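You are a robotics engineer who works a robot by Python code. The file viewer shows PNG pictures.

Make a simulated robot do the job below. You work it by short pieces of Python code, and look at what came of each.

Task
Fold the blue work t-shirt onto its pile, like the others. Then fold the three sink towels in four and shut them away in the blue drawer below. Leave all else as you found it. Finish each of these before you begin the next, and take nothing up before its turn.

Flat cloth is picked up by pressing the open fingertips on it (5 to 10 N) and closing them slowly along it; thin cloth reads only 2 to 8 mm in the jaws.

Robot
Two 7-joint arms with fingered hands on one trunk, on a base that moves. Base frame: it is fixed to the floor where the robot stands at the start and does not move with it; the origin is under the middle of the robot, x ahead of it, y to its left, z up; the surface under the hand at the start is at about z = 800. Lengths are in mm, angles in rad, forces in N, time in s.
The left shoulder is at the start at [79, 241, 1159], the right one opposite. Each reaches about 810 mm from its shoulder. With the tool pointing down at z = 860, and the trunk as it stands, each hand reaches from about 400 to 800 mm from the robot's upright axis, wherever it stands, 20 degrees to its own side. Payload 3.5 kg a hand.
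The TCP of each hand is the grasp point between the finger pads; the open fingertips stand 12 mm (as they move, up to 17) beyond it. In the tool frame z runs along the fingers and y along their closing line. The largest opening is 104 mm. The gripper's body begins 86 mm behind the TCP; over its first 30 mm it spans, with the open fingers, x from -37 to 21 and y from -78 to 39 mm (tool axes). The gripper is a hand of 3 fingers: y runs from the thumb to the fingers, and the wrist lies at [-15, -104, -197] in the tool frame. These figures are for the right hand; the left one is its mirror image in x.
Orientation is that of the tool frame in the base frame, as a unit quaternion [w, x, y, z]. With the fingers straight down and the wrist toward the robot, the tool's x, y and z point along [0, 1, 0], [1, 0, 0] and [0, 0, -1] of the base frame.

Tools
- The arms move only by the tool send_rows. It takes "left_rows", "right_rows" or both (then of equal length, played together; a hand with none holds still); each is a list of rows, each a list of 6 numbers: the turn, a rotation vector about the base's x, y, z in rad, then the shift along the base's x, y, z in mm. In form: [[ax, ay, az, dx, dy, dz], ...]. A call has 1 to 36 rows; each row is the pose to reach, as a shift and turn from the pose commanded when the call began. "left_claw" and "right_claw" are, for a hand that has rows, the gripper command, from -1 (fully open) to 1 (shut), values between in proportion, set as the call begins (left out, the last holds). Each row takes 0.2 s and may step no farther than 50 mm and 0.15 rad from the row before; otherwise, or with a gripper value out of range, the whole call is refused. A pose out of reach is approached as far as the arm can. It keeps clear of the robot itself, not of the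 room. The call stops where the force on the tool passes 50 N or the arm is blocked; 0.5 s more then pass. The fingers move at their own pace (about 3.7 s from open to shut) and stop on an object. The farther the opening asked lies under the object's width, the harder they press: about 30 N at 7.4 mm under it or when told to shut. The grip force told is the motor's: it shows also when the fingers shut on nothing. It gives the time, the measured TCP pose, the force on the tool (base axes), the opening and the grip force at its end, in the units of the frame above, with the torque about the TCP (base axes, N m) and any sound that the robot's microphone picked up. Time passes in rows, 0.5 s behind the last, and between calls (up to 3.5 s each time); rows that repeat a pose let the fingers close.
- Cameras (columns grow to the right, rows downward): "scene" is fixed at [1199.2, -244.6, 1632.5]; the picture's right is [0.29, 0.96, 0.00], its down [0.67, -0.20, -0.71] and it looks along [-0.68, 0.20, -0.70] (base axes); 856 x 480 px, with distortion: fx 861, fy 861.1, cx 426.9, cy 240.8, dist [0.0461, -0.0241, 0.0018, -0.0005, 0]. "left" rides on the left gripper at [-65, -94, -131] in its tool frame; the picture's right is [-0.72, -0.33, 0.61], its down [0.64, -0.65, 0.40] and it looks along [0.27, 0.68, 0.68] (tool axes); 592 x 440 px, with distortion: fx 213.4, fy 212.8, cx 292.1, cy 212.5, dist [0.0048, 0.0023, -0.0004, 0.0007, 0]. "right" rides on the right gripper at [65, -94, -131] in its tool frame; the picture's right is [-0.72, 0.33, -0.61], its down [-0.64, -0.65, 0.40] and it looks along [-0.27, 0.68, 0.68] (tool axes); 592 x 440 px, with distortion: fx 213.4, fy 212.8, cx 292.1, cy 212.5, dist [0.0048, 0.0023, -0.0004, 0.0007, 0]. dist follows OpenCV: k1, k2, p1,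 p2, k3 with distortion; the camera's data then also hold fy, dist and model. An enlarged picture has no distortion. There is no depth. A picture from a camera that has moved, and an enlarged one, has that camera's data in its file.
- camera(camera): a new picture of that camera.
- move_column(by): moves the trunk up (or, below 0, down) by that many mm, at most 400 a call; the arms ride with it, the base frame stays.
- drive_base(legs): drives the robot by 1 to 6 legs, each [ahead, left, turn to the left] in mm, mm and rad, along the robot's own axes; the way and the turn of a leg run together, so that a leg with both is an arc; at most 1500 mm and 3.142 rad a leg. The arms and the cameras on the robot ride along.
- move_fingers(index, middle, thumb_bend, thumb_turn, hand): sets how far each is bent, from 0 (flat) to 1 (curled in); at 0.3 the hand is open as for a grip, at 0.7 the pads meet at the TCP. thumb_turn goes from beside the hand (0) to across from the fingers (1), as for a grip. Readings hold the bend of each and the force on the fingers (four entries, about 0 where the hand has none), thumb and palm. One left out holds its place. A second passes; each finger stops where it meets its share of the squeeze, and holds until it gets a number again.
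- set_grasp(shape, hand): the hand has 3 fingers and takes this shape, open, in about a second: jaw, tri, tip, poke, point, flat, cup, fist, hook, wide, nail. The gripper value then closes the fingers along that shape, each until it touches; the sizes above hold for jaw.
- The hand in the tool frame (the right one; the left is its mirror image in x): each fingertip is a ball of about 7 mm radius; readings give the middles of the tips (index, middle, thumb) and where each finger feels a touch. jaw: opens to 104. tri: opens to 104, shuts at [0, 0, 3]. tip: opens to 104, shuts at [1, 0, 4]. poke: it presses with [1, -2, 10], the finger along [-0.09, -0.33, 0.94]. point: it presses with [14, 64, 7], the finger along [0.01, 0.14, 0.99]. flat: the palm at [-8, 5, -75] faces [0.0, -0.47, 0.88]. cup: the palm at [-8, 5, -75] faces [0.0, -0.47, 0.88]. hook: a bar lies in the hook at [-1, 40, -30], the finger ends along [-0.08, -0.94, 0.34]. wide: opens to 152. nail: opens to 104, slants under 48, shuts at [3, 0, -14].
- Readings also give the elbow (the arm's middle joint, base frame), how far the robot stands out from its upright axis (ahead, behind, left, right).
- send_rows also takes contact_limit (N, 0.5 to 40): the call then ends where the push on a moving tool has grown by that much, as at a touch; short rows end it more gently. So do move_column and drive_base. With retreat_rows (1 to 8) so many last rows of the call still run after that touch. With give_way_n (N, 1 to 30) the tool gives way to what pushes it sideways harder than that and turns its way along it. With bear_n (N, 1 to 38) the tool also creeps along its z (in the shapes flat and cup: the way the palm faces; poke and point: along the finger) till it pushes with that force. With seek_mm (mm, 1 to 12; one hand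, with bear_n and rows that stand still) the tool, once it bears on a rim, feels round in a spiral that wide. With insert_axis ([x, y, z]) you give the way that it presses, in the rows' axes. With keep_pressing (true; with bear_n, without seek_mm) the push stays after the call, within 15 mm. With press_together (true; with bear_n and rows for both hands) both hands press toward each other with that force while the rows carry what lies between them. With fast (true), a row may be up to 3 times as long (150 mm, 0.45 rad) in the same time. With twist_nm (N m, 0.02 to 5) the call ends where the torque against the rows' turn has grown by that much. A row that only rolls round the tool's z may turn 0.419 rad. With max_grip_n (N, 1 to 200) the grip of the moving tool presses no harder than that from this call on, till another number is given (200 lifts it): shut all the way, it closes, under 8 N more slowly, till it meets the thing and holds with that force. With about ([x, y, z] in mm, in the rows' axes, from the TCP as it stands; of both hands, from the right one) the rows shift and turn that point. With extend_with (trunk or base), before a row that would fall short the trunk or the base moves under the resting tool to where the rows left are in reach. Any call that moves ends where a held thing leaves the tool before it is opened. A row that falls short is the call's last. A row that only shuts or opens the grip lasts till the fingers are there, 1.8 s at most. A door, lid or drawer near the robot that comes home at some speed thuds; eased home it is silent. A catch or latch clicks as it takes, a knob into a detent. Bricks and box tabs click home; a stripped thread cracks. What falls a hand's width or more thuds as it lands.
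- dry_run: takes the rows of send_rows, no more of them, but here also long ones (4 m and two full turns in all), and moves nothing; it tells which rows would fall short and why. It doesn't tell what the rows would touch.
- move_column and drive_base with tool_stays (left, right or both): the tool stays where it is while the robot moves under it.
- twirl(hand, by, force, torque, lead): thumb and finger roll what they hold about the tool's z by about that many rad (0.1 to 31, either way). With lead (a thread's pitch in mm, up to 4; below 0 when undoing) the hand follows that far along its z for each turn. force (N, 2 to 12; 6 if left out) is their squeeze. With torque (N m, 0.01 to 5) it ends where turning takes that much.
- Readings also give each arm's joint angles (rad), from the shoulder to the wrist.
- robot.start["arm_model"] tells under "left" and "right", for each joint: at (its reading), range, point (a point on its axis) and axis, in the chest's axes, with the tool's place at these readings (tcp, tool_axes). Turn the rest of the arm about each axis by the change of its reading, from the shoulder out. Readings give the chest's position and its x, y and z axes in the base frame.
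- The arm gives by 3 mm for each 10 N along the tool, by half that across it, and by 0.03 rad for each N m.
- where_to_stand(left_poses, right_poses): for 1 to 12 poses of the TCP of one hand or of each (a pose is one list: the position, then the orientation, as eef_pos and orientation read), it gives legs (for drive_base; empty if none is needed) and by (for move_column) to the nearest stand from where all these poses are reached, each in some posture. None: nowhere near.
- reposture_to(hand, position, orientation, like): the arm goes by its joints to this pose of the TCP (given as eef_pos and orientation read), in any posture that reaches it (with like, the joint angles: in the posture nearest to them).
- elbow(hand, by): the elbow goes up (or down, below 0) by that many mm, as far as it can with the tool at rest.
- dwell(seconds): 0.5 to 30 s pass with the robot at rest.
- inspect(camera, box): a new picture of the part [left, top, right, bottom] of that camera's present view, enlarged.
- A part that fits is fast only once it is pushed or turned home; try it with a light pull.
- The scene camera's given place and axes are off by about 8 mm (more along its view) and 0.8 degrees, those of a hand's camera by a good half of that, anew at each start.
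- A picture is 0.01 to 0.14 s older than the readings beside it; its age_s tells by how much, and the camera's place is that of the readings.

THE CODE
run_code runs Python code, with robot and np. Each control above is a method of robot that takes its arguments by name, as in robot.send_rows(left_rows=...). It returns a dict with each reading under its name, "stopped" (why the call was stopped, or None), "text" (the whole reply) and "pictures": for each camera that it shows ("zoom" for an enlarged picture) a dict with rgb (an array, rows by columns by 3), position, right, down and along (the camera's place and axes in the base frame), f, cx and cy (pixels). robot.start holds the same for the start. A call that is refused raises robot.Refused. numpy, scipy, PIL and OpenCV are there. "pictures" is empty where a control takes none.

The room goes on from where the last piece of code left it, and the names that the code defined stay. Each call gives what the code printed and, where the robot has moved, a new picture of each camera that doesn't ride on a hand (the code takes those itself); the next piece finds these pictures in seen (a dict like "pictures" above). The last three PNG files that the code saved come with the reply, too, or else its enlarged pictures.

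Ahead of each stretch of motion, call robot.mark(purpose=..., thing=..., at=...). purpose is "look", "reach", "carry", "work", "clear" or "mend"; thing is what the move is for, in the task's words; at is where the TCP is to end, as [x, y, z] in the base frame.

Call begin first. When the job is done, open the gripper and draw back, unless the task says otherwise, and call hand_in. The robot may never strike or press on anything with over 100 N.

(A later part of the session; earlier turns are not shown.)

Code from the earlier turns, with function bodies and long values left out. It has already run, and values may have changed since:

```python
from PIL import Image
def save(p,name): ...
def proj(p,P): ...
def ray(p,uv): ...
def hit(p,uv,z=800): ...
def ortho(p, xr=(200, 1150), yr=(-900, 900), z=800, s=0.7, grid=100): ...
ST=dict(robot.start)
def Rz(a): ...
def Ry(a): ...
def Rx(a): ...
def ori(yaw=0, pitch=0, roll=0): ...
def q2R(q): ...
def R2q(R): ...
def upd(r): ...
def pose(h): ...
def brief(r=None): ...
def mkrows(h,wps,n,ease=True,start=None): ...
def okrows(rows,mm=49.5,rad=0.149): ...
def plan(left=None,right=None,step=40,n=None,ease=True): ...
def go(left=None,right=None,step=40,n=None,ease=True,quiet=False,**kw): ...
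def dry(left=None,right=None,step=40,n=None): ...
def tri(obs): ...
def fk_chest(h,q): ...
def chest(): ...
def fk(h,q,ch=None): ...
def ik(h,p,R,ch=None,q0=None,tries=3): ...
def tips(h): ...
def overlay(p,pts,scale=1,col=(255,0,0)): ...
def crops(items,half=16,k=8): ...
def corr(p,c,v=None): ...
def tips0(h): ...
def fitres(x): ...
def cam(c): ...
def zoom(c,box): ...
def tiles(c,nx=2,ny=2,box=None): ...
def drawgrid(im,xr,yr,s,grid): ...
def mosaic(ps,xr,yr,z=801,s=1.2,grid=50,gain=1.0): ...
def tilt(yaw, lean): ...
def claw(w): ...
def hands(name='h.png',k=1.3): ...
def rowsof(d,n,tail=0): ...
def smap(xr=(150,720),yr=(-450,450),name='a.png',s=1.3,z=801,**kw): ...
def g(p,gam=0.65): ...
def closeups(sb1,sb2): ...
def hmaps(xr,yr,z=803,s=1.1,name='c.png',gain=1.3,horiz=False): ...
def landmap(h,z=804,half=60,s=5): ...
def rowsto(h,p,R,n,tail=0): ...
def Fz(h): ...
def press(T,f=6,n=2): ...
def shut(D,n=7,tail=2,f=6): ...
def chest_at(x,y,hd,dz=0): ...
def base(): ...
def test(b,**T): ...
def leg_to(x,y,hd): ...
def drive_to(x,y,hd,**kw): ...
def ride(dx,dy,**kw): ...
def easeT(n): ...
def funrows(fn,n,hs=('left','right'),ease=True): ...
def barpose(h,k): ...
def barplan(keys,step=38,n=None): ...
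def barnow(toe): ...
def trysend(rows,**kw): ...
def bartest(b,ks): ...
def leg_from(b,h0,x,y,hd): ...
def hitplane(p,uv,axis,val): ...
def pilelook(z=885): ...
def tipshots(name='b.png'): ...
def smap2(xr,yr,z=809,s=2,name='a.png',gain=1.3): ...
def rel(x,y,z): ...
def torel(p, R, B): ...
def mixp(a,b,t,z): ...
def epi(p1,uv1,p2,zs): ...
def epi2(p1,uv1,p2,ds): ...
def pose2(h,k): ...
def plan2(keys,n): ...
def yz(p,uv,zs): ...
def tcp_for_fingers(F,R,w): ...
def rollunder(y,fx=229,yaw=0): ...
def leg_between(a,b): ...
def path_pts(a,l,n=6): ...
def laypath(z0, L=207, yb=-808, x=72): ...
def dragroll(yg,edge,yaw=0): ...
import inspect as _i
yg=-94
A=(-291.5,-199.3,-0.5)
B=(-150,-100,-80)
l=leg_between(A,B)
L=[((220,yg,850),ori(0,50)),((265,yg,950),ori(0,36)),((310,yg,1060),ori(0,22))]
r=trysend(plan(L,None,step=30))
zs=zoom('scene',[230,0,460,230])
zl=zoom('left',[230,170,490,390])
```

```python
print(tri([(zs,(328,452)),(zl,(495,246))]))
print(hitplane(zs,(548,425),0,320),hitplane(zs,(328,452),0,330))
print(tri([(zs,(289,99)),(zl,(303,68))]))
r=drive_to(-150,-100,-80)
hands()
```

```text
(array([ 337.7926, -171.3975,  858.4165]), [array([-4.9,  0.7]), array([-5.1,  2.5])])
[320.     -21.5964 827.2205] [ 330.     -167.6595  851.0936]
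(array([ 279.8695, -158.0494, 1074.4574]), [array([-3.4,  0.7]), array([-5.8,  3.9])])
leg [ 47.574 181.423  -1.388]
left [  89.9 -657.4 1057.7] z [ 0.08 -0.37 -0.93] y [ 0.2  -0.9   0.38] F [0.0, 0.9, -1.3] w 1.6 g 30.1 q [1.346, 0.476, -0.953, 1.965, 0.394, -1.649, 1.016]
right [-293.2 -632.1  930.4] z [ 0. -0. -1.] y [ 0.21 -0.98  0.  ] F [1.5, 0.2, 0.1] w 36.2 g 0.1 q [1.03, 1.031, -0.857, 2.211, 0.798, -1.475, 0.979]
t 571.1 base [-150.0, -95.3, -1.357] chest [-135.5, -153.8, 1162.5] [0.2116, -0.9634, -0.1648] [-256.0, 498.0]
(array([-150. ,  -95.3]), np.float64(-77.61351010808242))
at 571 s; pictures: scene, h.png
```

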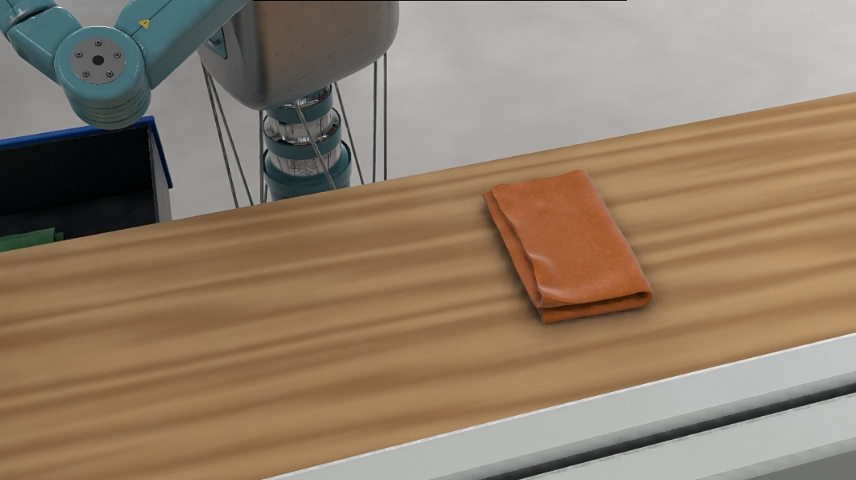

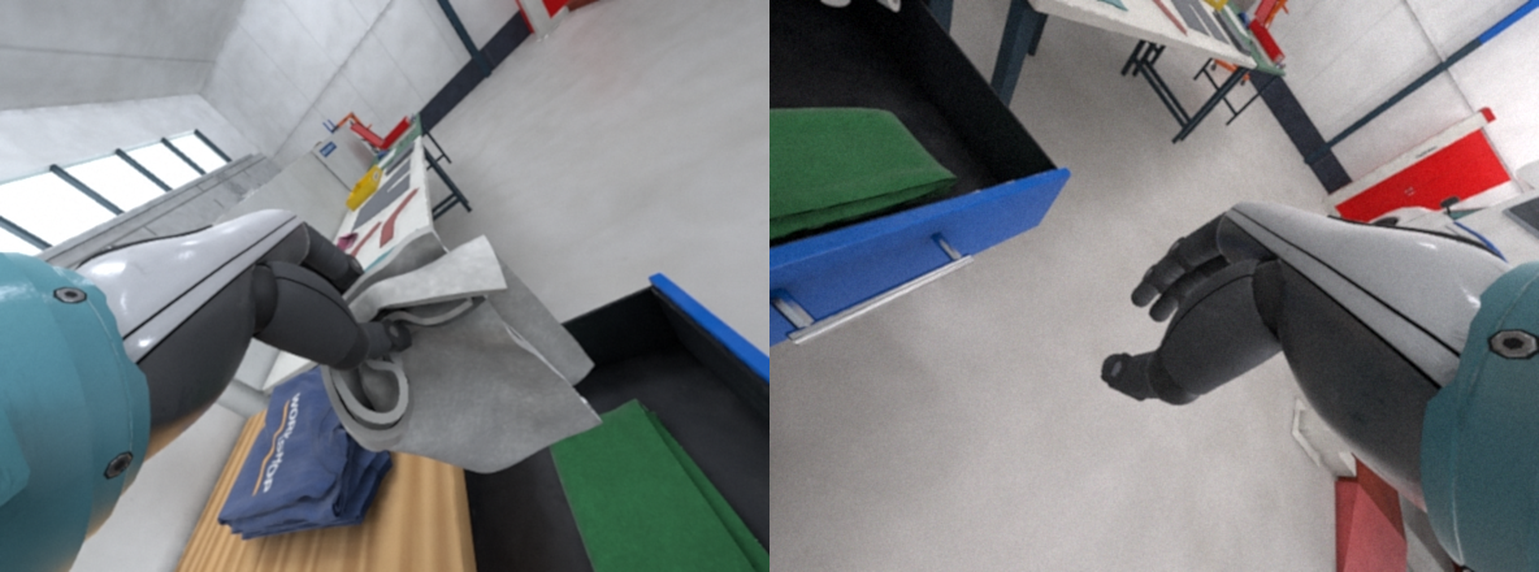

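```python
L=laypath(642,L=203,yb=-780);print([w[0] for w in L])
r=trysend(plan(L,None,n=18))
hands()
hmaps((-110,260),(-880,-480),z=660,s=1.7,horiz=True,gain=1.8)
```

```text
[(72, -745, 955), (72, -760, 853), (72, -710, 825), (72, -650, 784), (72, -600, 722), (72, -582, 673)]
left [  71.3 -582.1  673.5] z [ 0.   -0.21 -0.98] y [-0.   -0.98  0.21] F [0.9, -0.9, 0.6] w 0.0 g 30.0 q [0.66, 0.52, -1.169, 1.592, -0.105, -0.834, 1.131]
right [-293.2 -632.1  930.4] z [ 0. -0. -1.] y [ 0.21 -0.98  0.  ] F [1.2, 0.2, 0.2] w 36.2 g 0.1 q [1.03, 1.031, -0.857, 2.211, 0.798, -1.475, 0.979]
t 576.8 base [-149.9, -95.3, -1.357] chest [-135.4, -153.8, 1162.6] [0.2113, -0.9634, -0.1648] [-256.0, 498.0]
at 577 s; pictures: scene, h.png, c.png
```

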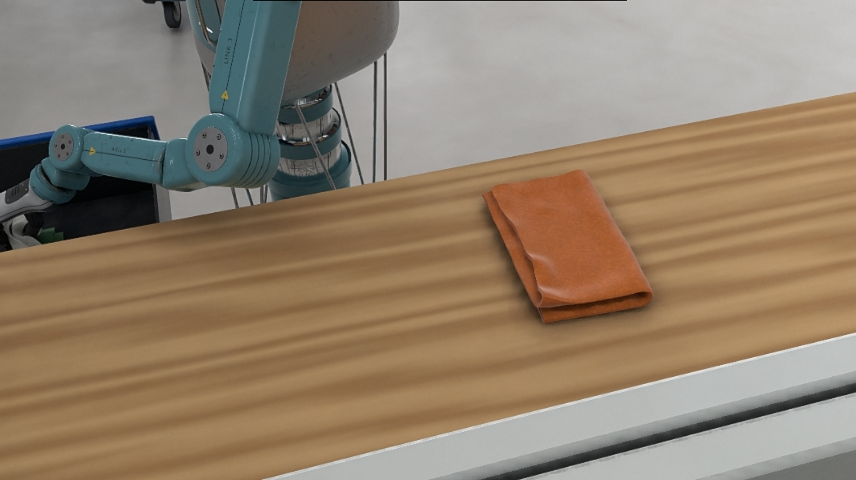

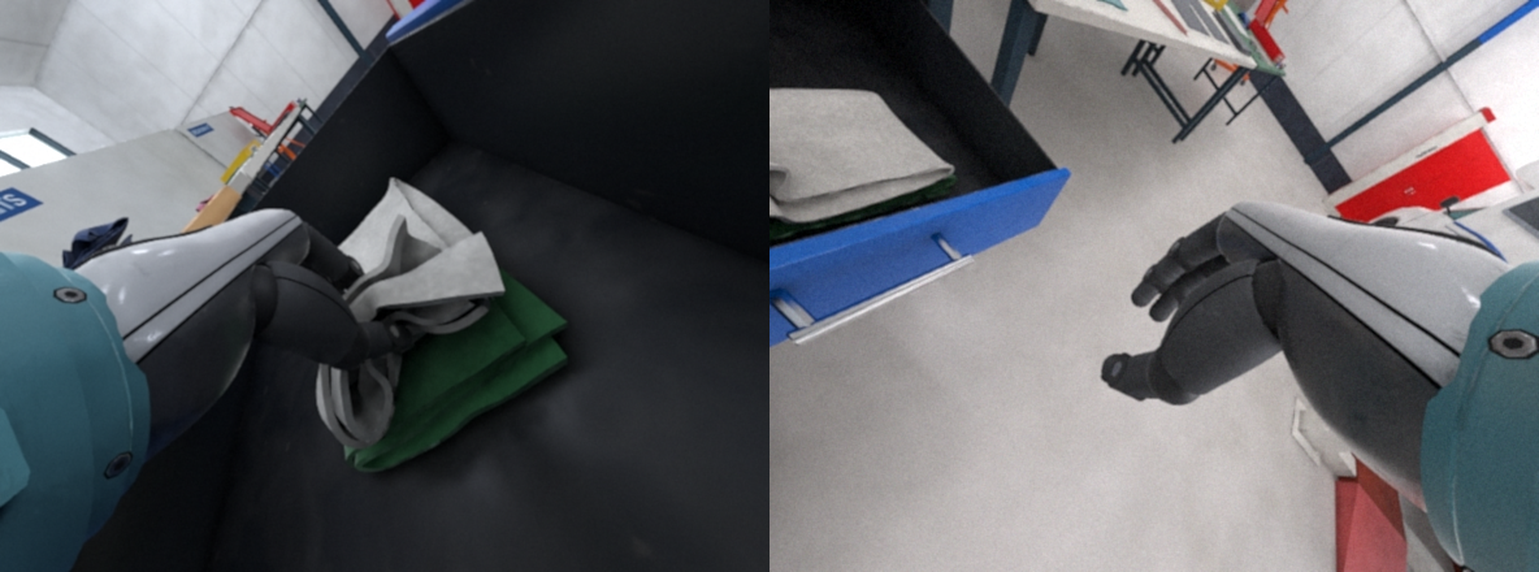

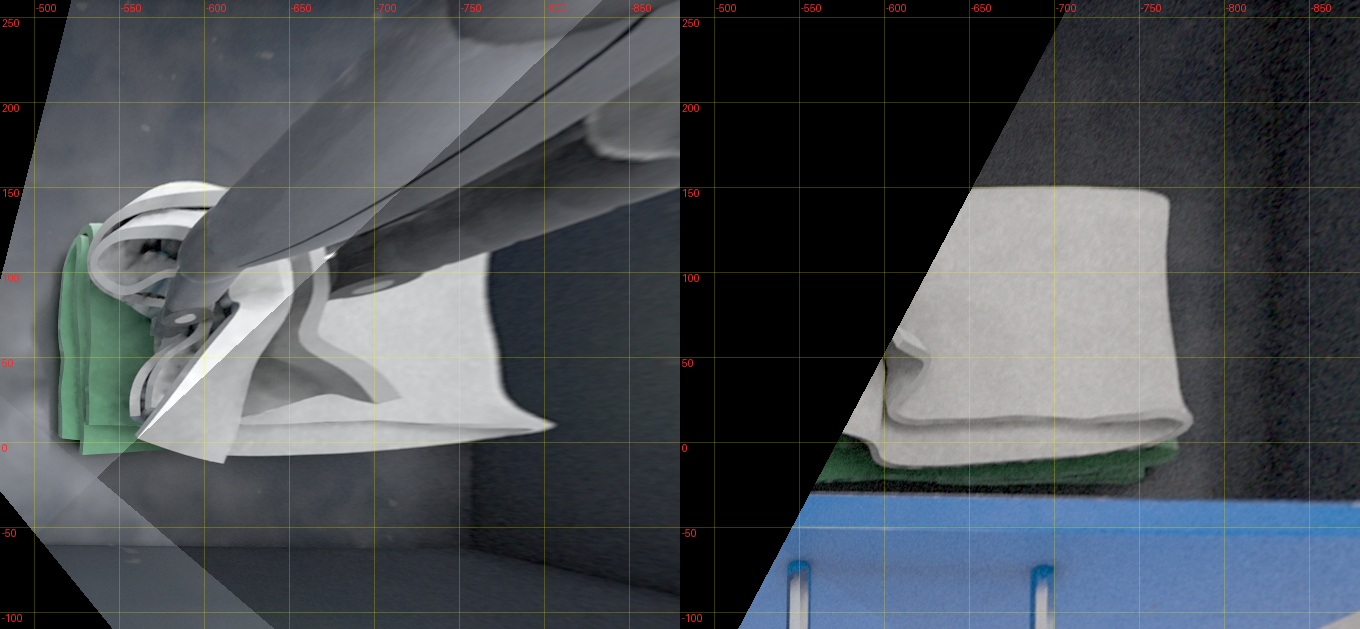

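```python
robot.mark(purpose='clear',thing='white sink towel',at=[80,-570,900])
pl=pose('left')[0]
r=upd(robot.send_rows(left_rows=rowsof([0,20,3],7,1),left_claw=claw(56)));brief(r)
L=[(pl+[0,25,4],ori(-90,10)),(pl+[0,45,12],ori(-90,7)),(pl+[0,45,60],ori(-90,4)),((72,-555,800),ori(-88,2)),((80,-580,900),ori(-84,0))]
r=trysend(plan(L,None,step=25))
hands()
hmaps((-110,260),(-880,-480),z=660,s=1.7,horiz=True,gain=1.8)
```

```text
left [  72.  -562.3  676. ] z [ 0.   -0.21 -0.98] y [-0.   -0.98  0.21] F [0.2, 0.5, -0.2] w 56.3 g 0.0 q [0.616, 0.559, -1.162, 1.674, -0.129, -0.869, 1.141]
right [-293.2 -632.1  930.4] z [ 0. -0. -1.] y [ 0.21 -0.98  0.  ] F [1.2, 0.3, 0.2] w 36.2 g 0.0 q [1.03, 1.033, -0.857, 2.211, 0.798, -1.475, 0.979]
t 578.6 base [-149.9, -95.3, -1.357] chest [-135.4, -153.8, 1162.5] [0.2113, -0.9634, -0.1648] [-256.0, 498.0]
left [  80.1 -579.5  899.9] z [ 0. -0. -1.] y [ 0.11 -0.99  0.  ] F [0.7, 0.9, -0.8] w 56.3 g 0.0 q [1.072, 0.567, -0.99, 2.018, 0.559, -1.602, 0.972]
right [-293.2 -632.   930.4] z [ 0. -0. -1.] y [ 0.21 -0.98  0.  ] F [1.1, 0.3, 0.2] w 36.2 g 0.1 q [1.03, 1.033, -0.857, 2.211, 0.798, -1.475, 0.979]
t 581.4 base [-149.9, -95.3, -1.357] chest [-135.4, -153.7, 1162.6] [0.2113, -0.9634, -0.1647] [-256.0, 498.0]
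at 581 s; pictures: scene, h.png, c.png
```

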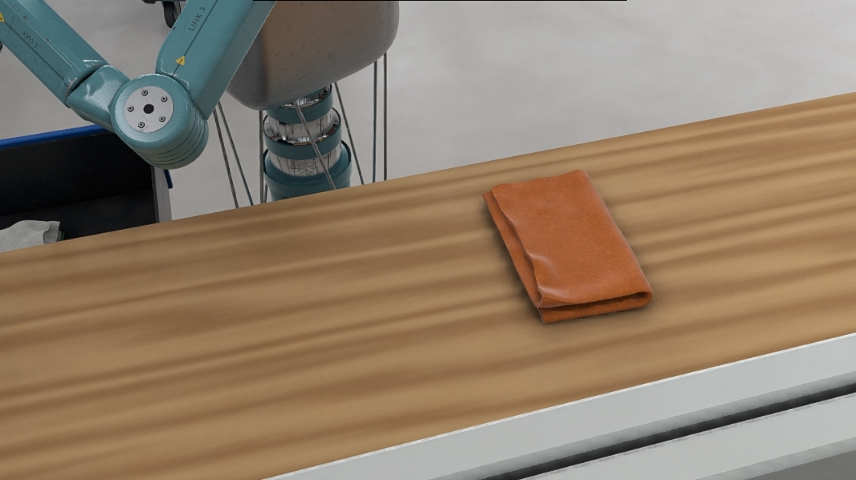

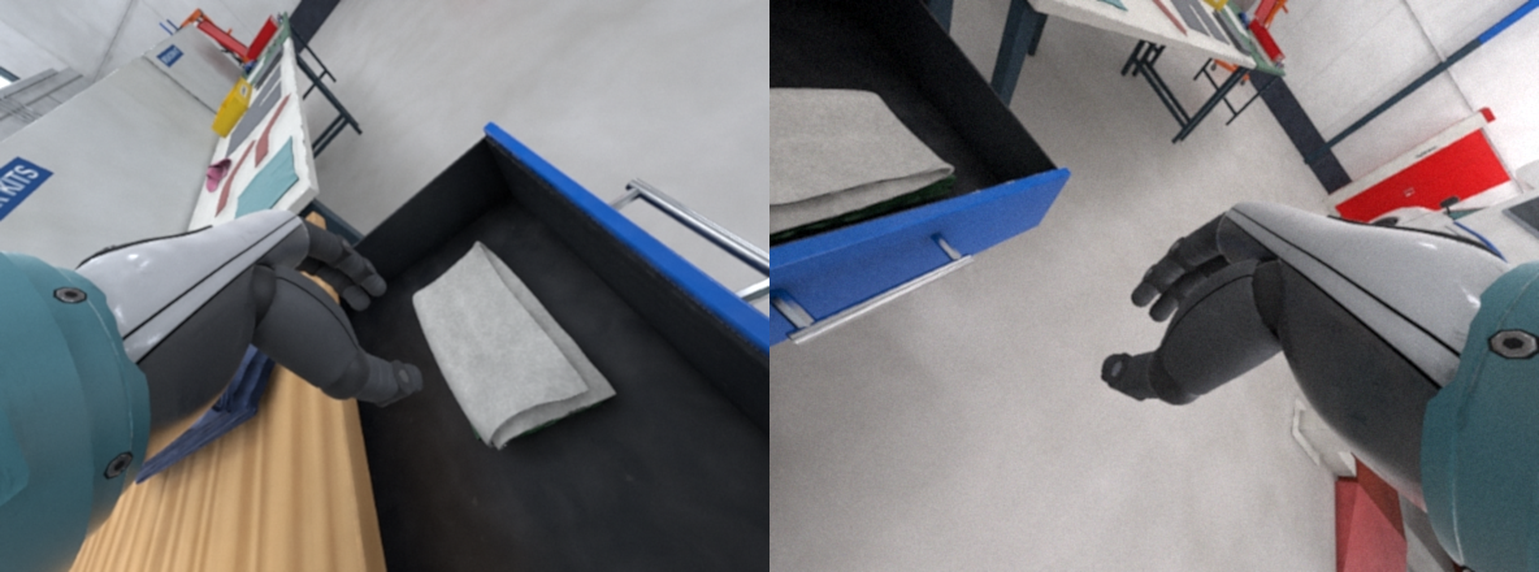

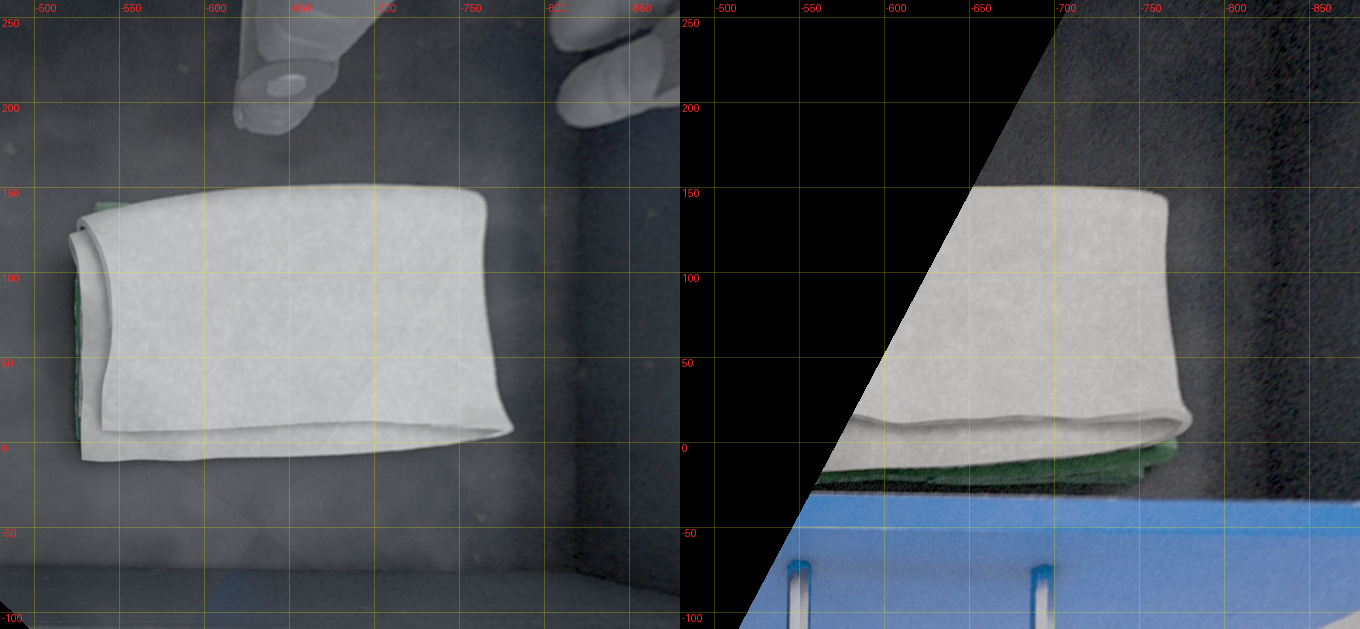

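```python
s=cam('scene');print(hit(s,(172,28),0))
A=(*base()[0],base()[1]);B=(-292,70,0)
l=leg_between(A,B);print(l)
for p,h in path_pts(A,l,8):
    R=Rz(h)
    lh=p+(R@np.array([523,120,0]))[:2];rh=p+(R@np.array([492,-255,0]))[:2]
    print(p.round(),round(h),'corner dist',np.hypot(*(p-np.array([-103,-345]))).round(),'L',lh.round(),'R',rh.round())
smap2((200,620),(20,320),z=815,s=2.0)
```

```text
[-1723.4166  -329.6863     0.    ]
[-231.64503746883898, 42.94567469449044, 1.354828083697747]
[-153.  -66.] -68 corner dist 283.0 L [ 154. -506.] R [-205. -618.]
[-162.  -38.] -58 corner dist 313.0 L [ 216. -419.] R [-119. -590.]
[-175.  -11.] -49 corner dist 341.0 L [ 262. -324.] R [ -40. -549.]
[-192.   12.] -39 corner dist 368.0 L [ 291. -222.] R [  32. -495.]
[-213.   33.] -29 corner dist 394.0 L [ 302. -117.] R [  93. -429.]
[-237.   50.] -19 corner dist 417.0 L [296. -11.] R [ 142. -354.]
[-264.   62.] -10 corner dist 438.0 L [272.  92.] R [ 178. -272.]
[-292.   70.] 0 corner dist 456.0 L [231. 190.] R [ 200. -185.]
at 581 s; pictures: a.png
```

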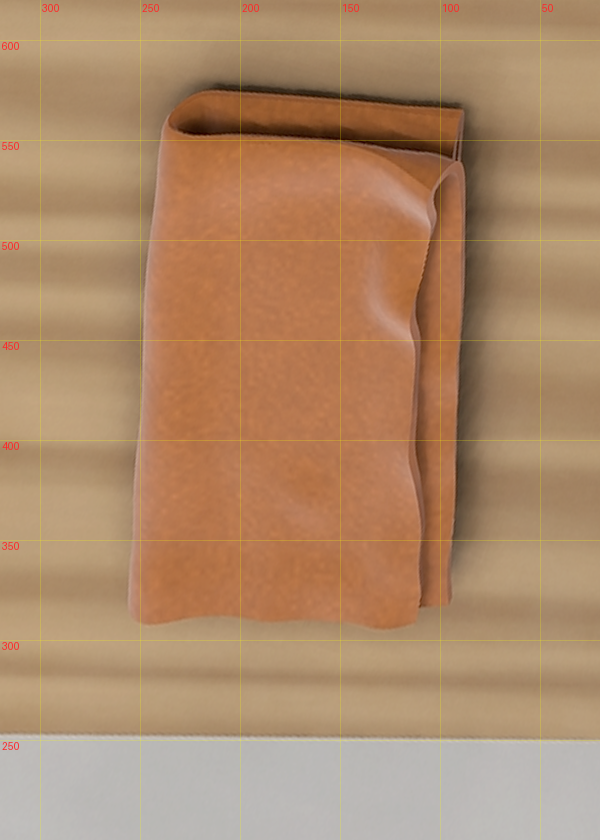

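```python
yg=178
robot.mark(purpose='reach',thing='orange sink towel',at=[336,yg,822])
r=drive_to(-292,70,0)
hands()
hmaps((180,620),(20,320),z=815,s=1.7,horiz=True)
```

```text
leg [-231.645   42.946    1.355]
left [239.9 178.3 899.6] z [ 0. -0. -1.] y [ 0.99 -0.12  0.  ] F [-0.7, 0.6, 0.1] w 56.3 g 0.0 q [1.07, 0.567, -0.99, 2.018, 0.557, -1.6, 0.972]
right [ 206.2 -197.   930.2] z [ 0.  0. -1.] y [ 1.   -0.02  0.  ] F [0.2, 0.6, 0.0] w 36.2 g 0.1 q [1.03, 1.031, -0.857, 2.211, 0.798, -1.475, 0.979]
t 585.2 base [-282.0, 67.0, -0.017] chest [-223.7, 65.2, 1162.5] [0.9862, -0.0131, -0.165] [-257.0, 498.0]
(array([-282.,   67.]), np.float64(-0.7620651377631937))
at 585 s; pictures: scene, h.png, c.png
```

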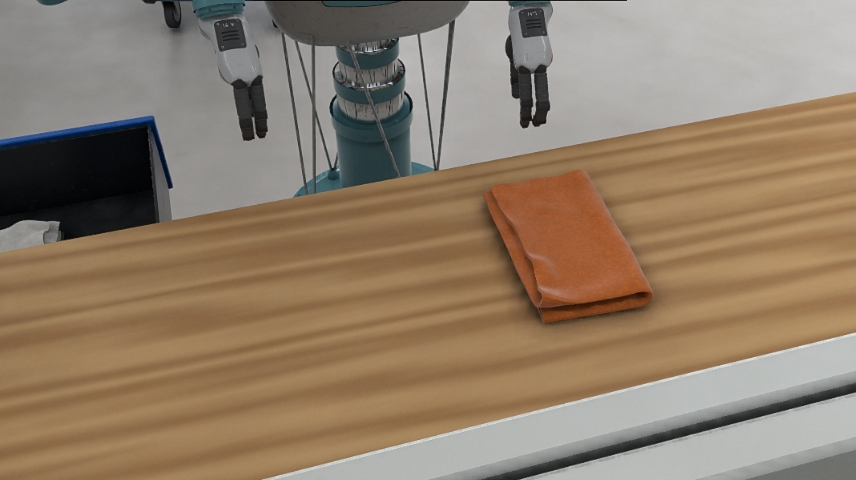

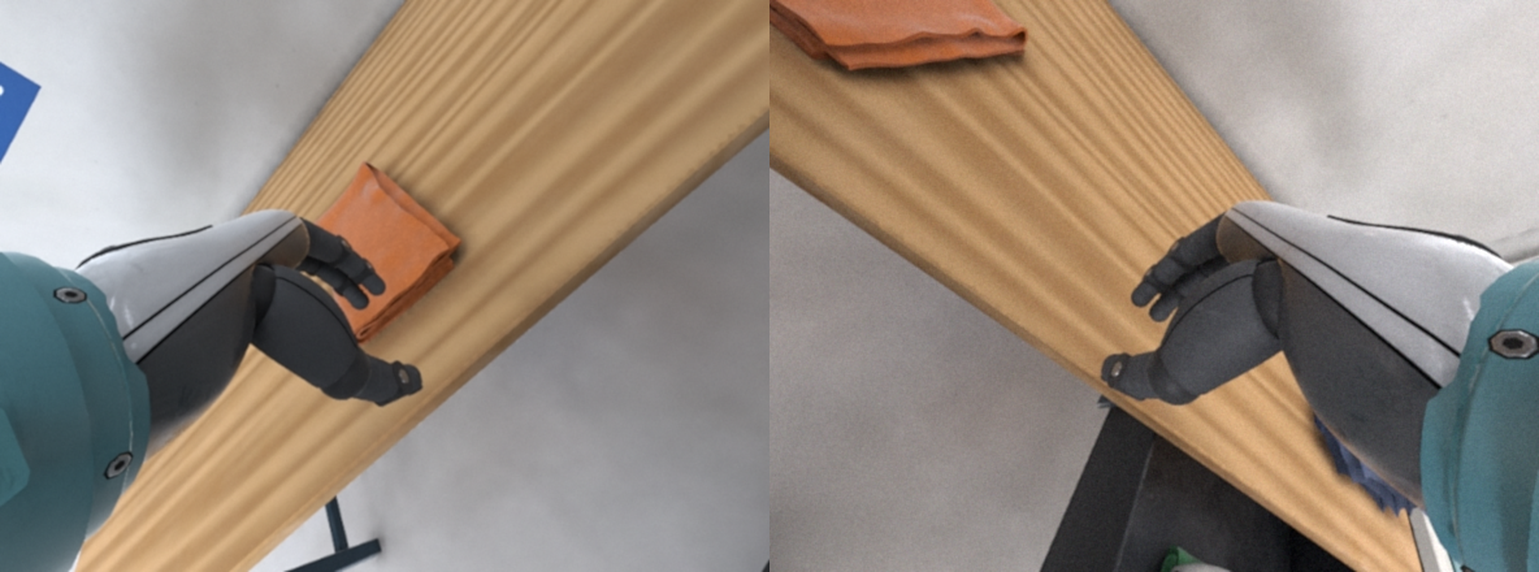

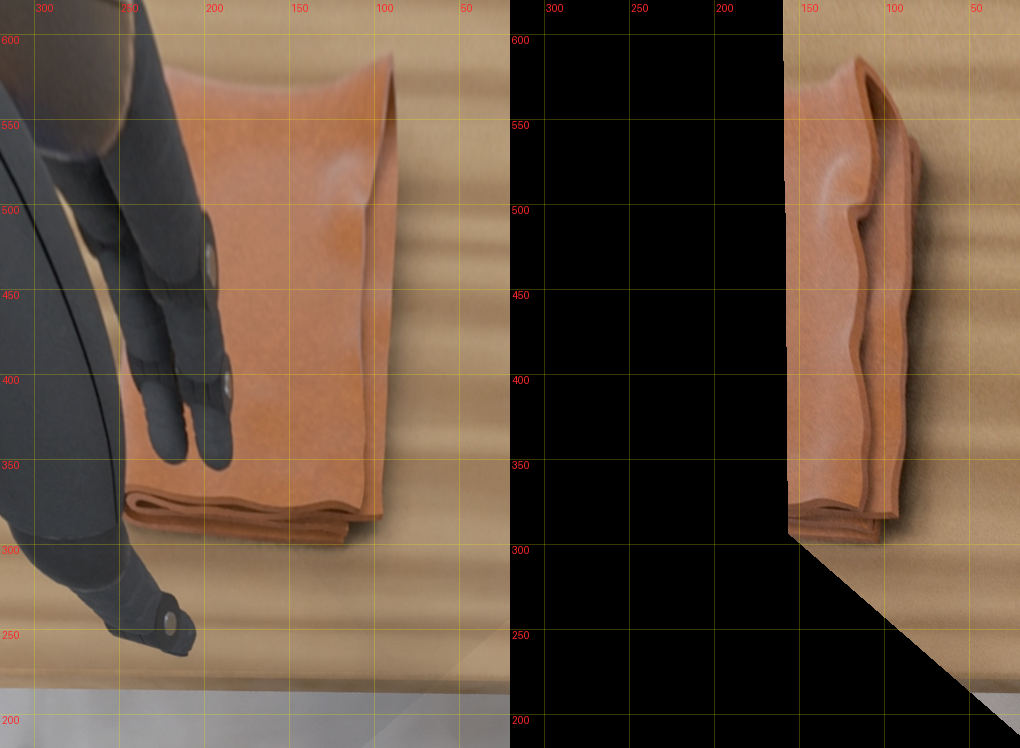

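```python
yg=176;W=70
P0=tcp_for_fingers((378,yg,850),ori(0,4),W);print(P0)
robot.mark(purpose='reach',thing='orange sink towel',at=[float(x) for x in P0-[0,0,27]])
r=trysend(plan([(P0+[-15,0,18],ori(0,3)),(P0-[0,0,17],ori(0,4))],None,step=25),left_claw=claw(W))
press({'left':(P0-[0,0,25],ori(0,4))},f=4)
print(tips('left'))
hands()
```

```text
[335.7884 176.     851.5593]
left [335.4 175.8 834.4] z [ 0.07  0.   -1.  ] y [ 1.   -0.    0.07] F [0.1, 0.5, -0.6] w 69.4 g 0.0 q [1.059, 0.403, -1.028, 1.548, 0.372, -1.316, 0.944]
right [ 206.  -196.6  930.4] z [ 0.  0. -1.] y [ 1.   -0.02  0.  ] F [0.2, 0.7, 0.4] w 36.2 g 0.0 q [1.03, 1.031, -0.857, 2.211, 0.798, -1.475, 0.979]
t 587.0 base [-282.2, 67.1, -0.015] chest [-224.0, 65.6, 1162.6] [0.9862, -0.0129, -0.1648] [-257.0, 498.0]
left [336.2 176.5 821.5] z [ 0.08 -0.   -1.  ] y [1.   0.   0.08] F [-1.1, 0.5, 2.7] w 69.4 g 0.2 q [1.035, 0.4, -1.033, 1.531, 0.337, -1.283, 0.963]
right [ 205.8 -196.7  930.4] z [ 0.  0. -1.] y [ 1.   -0.02  0.  ] F [0.3, 0.9, 0.0] w 36.2 g 0.1 q [1.03, 1.031, -0.857, 2.211, 0.798, -1.475, 0.979]
t 588.4 base [-282.2, 67.1, -0.015] chest [-224.2, 65.6, 1162.6] [0.9863, -0.0129, -0.1645] [-257.0, 498.0]
[[378.2088 170.7746 820.7704]
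 [378.4445 187.7756 820.6672]
 [294.2138 176.9133 814.5146]]
at 588 s; pictures: scene, h.png
```

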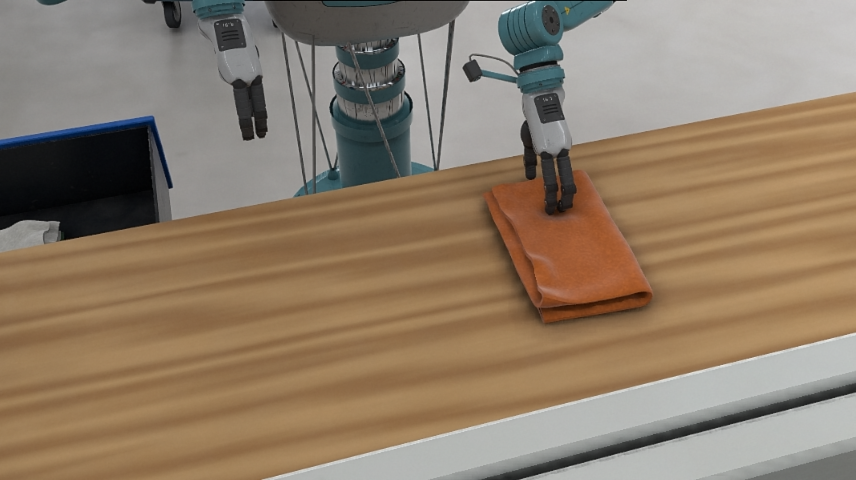

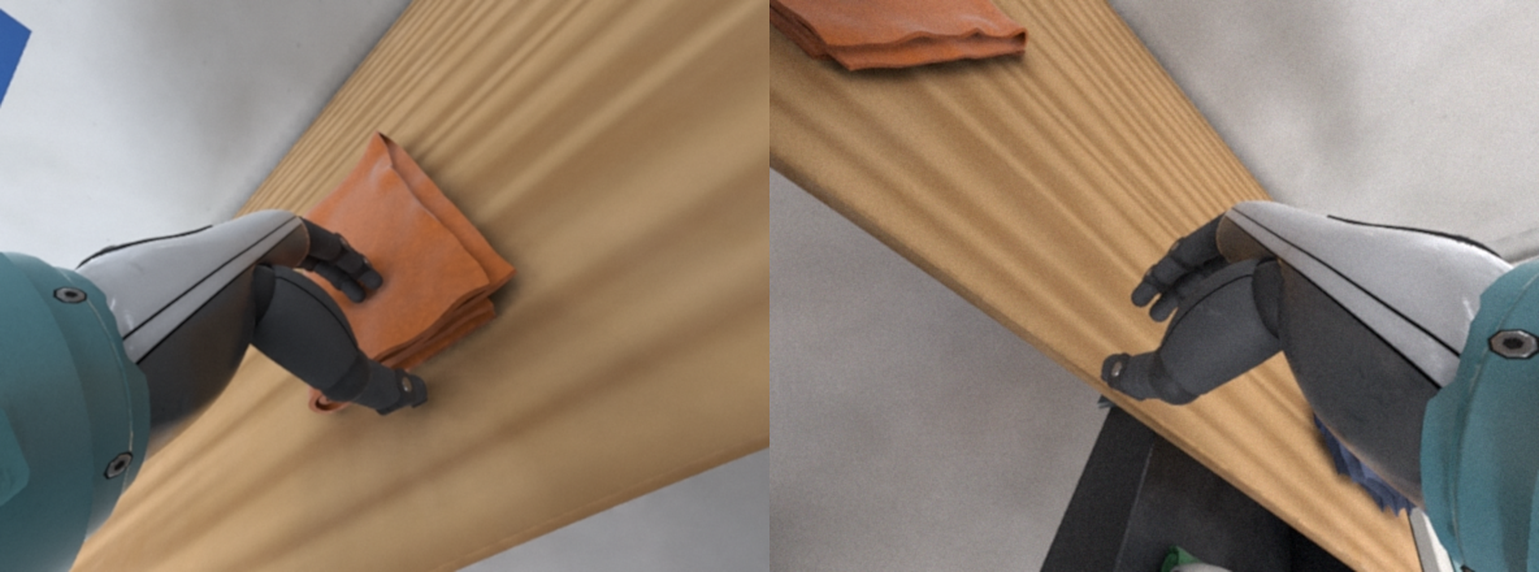

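```python
robot.mark(purpose='carry',thing='orange sink towel',at=[212,yg,787])
r=dragroll(yg,225)
print(tips('left'))
hands()
z=zoom('left',[230,170,400,300]);Image.fromarray(z['rgb']).save('b.png')
```

```text
left [254.4 176.7 819.2] z [ 0.09 -0.   -1.  ] y [1.   0.   0.09] F [1.9, 0.3, 4.7] w 71.0 g 0.1 q [0.885, 0.513, -1.044, 1.899, 0.232, -1.452, 1.089]
right [ 205.9 -196.8  930.4] z [ 0.  0. -1.] y [ 1.   -0.02  0.  ] F [0.1, 1.2, -0.3] w 36.2 g 0.0 q [1.03, 1.031, -0.857, 2.211, 0.798, -1.475, 0.979]
t 590.8 base [-282.1, 67.1, -0.015] chest [-224.1, 65.5, 1162.6] [0.9863, -0.0129, -0.1646] [-257.0, 498.0]
[296.5328 179.4754 818.8951]
left [211.6 176.  786.3] z [ 0.82 -0.   -0.57] y [0.57 0.   0.82] F [0.7, 0.4, 2.5] w 71.7 g 0.0 q [0.473, 0.545, -1.312, 1.772, -1.25, -1.251, 1.831]
right [ 205.9 -196.7  930.5] z [ 0.  0. -1.] y [ 1.   -0.02  0.  ] F [0.5, 1.0, 0.1] w 36.2 g 0.0 q [1.031, 1.033, -0.855, 2.213, 0.799, -1.477, 0.979]
t 593.2 base [-282.2, 67.1, -0.015] chest [-224.0, 65.5, 1162.1] [0.9862, -0.0129, -0.165] [-257.0, 498.0]
[[238.6657 170.1774 818.4185]
 [237.3963 187.2785 819.378 ]
 [190.5298 176.5169 749.3191]]
at 593 s; pictures: scene, h.png, b.png
```

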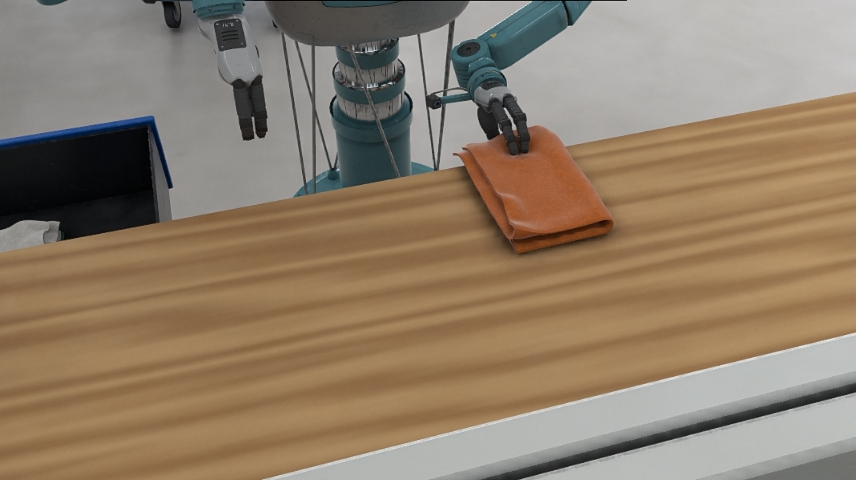

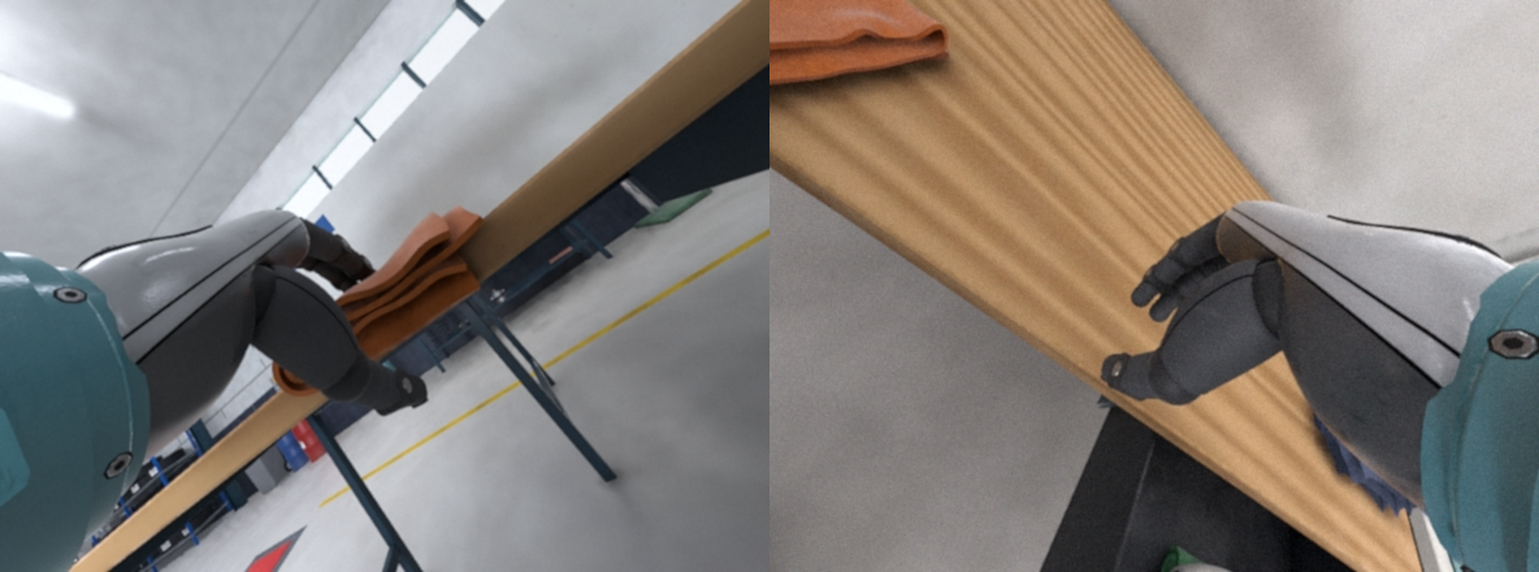

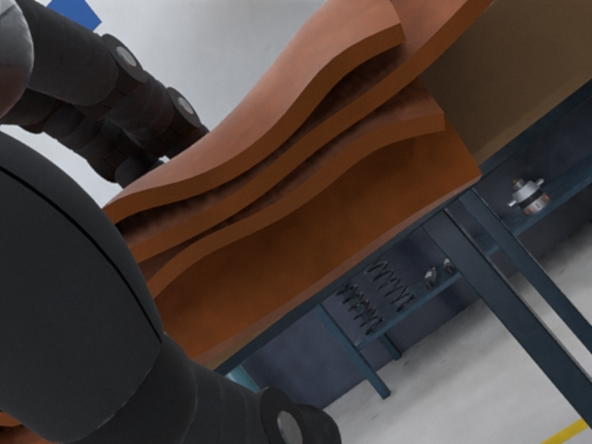

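```python
z=zoom('left',[200,150,400,320]);Image.fromarray(g(z,0.6) if False else (255*(z['rgb']/255.)**0.6).astype(np.uint8)).save('b.png')
zr=zoom('right',[0,0,160,120]);Image.fromarray(zr['rgb']).save('c.png')
zs=zoom('scene',[420,90,640,270]);Image.fromarray(zs['rgb']).save('a.png')
print(z['position'])
```

```text
[ 46.3203 109.2793 782.7783]
at 593 s; pictures: b.png, c.png, a.png
```

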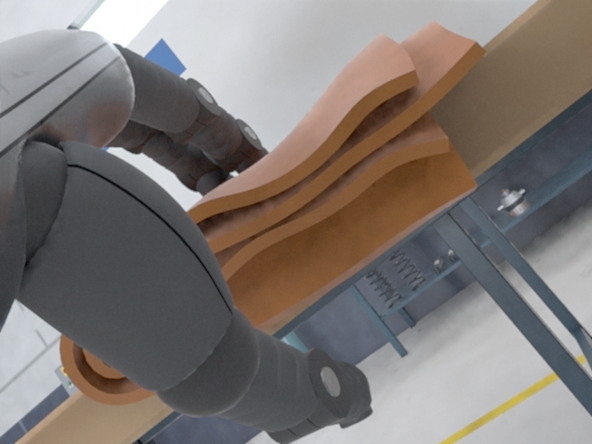

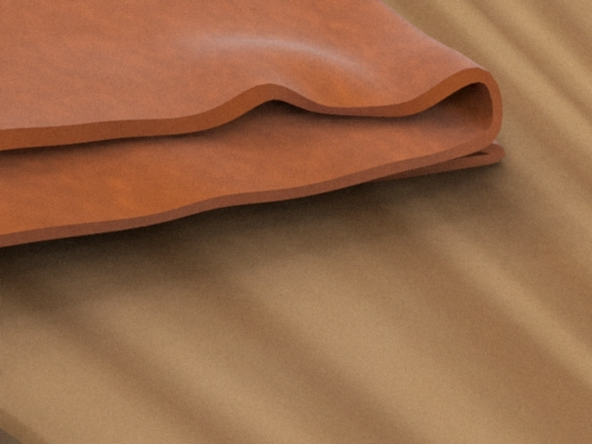

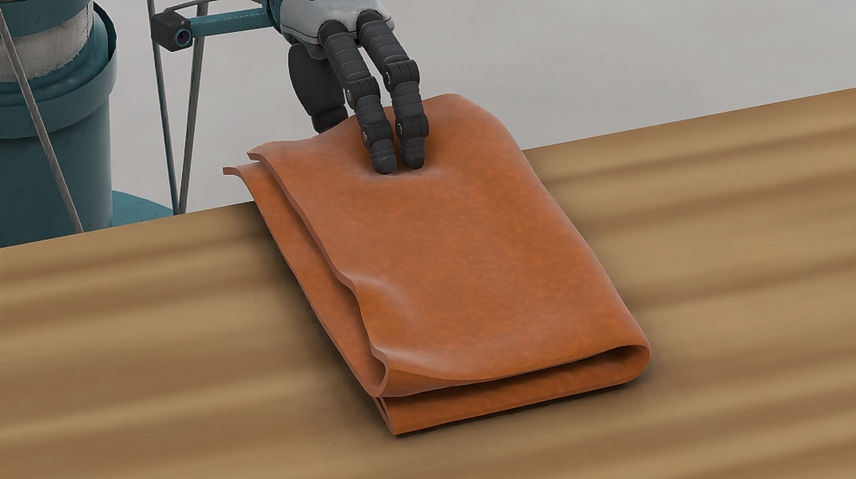

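```python
for uv in [(474,186),(400,237),(330,287),(272,327),(448,145),(415,80),(482,50),(230,270)]:
    print(uv,[hitplane(z,uv,0,x).round() for x in (180,195,210,222)])
print(tri([(z,(482,50)),(zs,(224,171))]),tri([(z,(415,80)),(zs,(249,155))]))
for uv in [(590,95),(500,155),(520,8)]: print(uv,hitplane(z,uv,0,225).round())
print(proj(z,tips('left')))
```

```text
(474, 186) [array([180., 114., 773.]), array([195., 115., 772.]), array([210., 115., 771.]), array([222., 116., 770.])]
(400, 237) [array([180., 135., 774.]), array([195., 138., 773.]), array([210., 141., 772.]), array([222., 143., 772.])]
(330, 287) [array([180., 156., 775.]), array([195., 162., 774.]), array([210., 167., 773.]), array([222., 171., 773.])]
(272, 327) [array([180., 176., 776.]), array([195., 183., 775.]), array([210., 190., 775.]), array([222., 196., 774.])]
(448, 145) [array([180., 113., 784.]), array([195., 113., 784.]), array([210., 113., 784.]), array([222., 114., 784.])]
(415, 80) [array([180., 108., 800.]), array([195., 108., 802.]), array([210., 108., 804.]), array([222., 108., 806.])]
(482, 50) [array([180.,  93., 796.]), array([195.,  92., 797.]), array([210.,  90., 799.]), array([222.,  88., 800.])]
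(230, 270) [array([180., 175., 794.]), array([195., 183., 796.]), array([210., 190., 797.]), array([222., 196., 798.])]
(array([200.8376,  90.8332, 797.6382]), [array([ 0.5, -0.2]), array([ 0.2, -0.1])]) (array([196.1786, 107.8027, 802.2352]), [array([ 2.6, -0.7]), array([ 1. , -0.6])])
(590, 95) [225.  75. 770.]
(500, 155) [225. 104. 773.]
(520, 8) [225.  73. 802.]
[[263.7595 173.7203]
 [228.4031 200.8737]
 [343.7509 398.5234]]
at 593 s; pictures: none, as the robot has not moved
```

```python
z2=zoom('left',[300,165,390,245]);Image.fromarray((255*(z2['rgb']/255.)**0.55).astype(np.uint8)).resize((1184,888),Image.LANCZOS).save('b.png')
F=tips('left')[:2].mean(0);print(F)
for p in (66,72,78):
    R=ori(0,p);P=tcp_for_fingers((239,yg,F[2]+1),R,70)
    print(p,P.round(),'thumb',(P-R[:,1]*42+R[:,2]*3).round(), robot.dry_run(**plan([(P,R)],None,n=4))['text'][:200])
```

```text
[238.031  178.728  818.8983]
66 [218. 176. 783.] thumb [203. 176. 744.] every row is in reach
left fingertips at the last pose, as now bent (base frame): [[238.0, 170.0, 819.0], [237.0, 187.0, 819.0], [202.0, 176.0, 742.0]]
72 [222. 176. 781.] thumb [212. 176. 740.] every row is in reach
left fingertips at the last pose, as now bent (base frame): [[238.0, 170.0, 819.0], [237.0, 187.0, 819.0], [210.0, 176.0, 738.0]]
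78 [226. 176. 780.] thumb [220. 176. 738.] every row is in reach
left fingertips at the last pose, as now bent (base frame): [[238.0, 170.0, 819.0], [237.0, 187.0, 819.0], [219.0, 176.0, 736.0]]
at 593 s; pictures: scene, b.png
```

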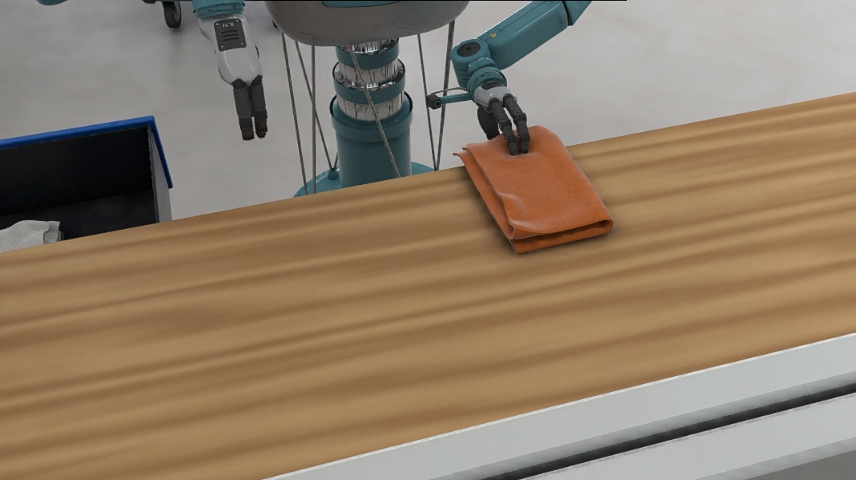

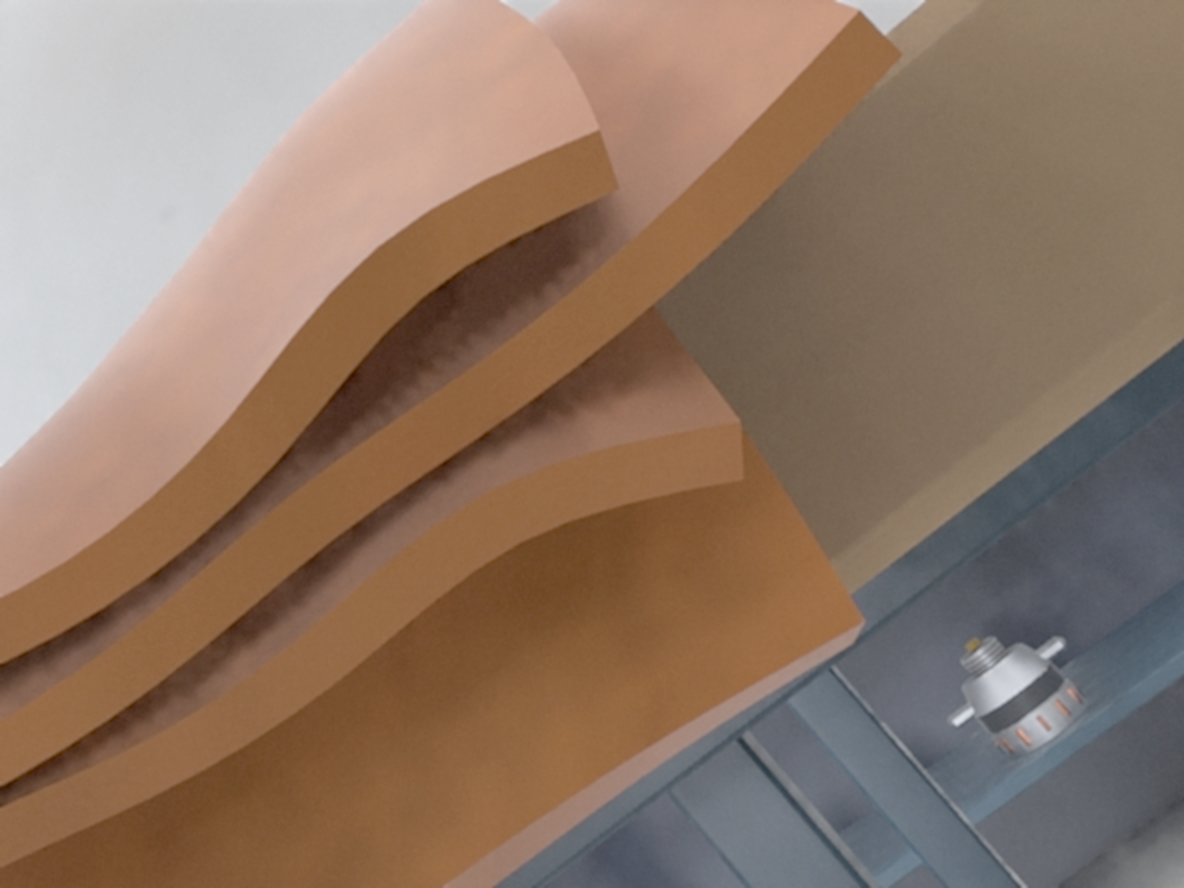

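```python
smap2((140,480),(50,300),z=808,s=2.6)
for uv in [(300,140),(345,122),(430,98),(455,94)]:
    print(uv,[hit(zs,uv,zz).round() for zz in (800,808,816)])
for uv in [(190,212),(250,190),(310,155),(350,110)]:
    print(uv,[hitplane(z,uv,0,x).round() for x in (180,195)])
```

```text
(300, 140) [array([189., 141., 800.]), array([199., 137., 808.]), array([208., 133., 816.])]
(345, 122) [array([181., 172., 800.]), array([190., 168., 808.]), array([200., 164., 816.])]
(430, 98) [array([174., 228., 800.]), array([183., 223., 808.]), array([193., 219., 816.])]
(455, 94) [array([174., 243., 800.]), array([184., 239., 808.]), array([194., 234., 816.])]
(190, 212) [array([180., 175., 813.]), array([195., 182., 816.])]
(250, 190) [array([180., 157., 807.]), array([195., 163., 809.])]
(310, 155) [array([180., 139., 803.]), array([195., 142., 806.])]
(350, 110) [array([180., 124., 805.]), array([195., 126., 808.])]
at 593 s; pictures: a.png
```

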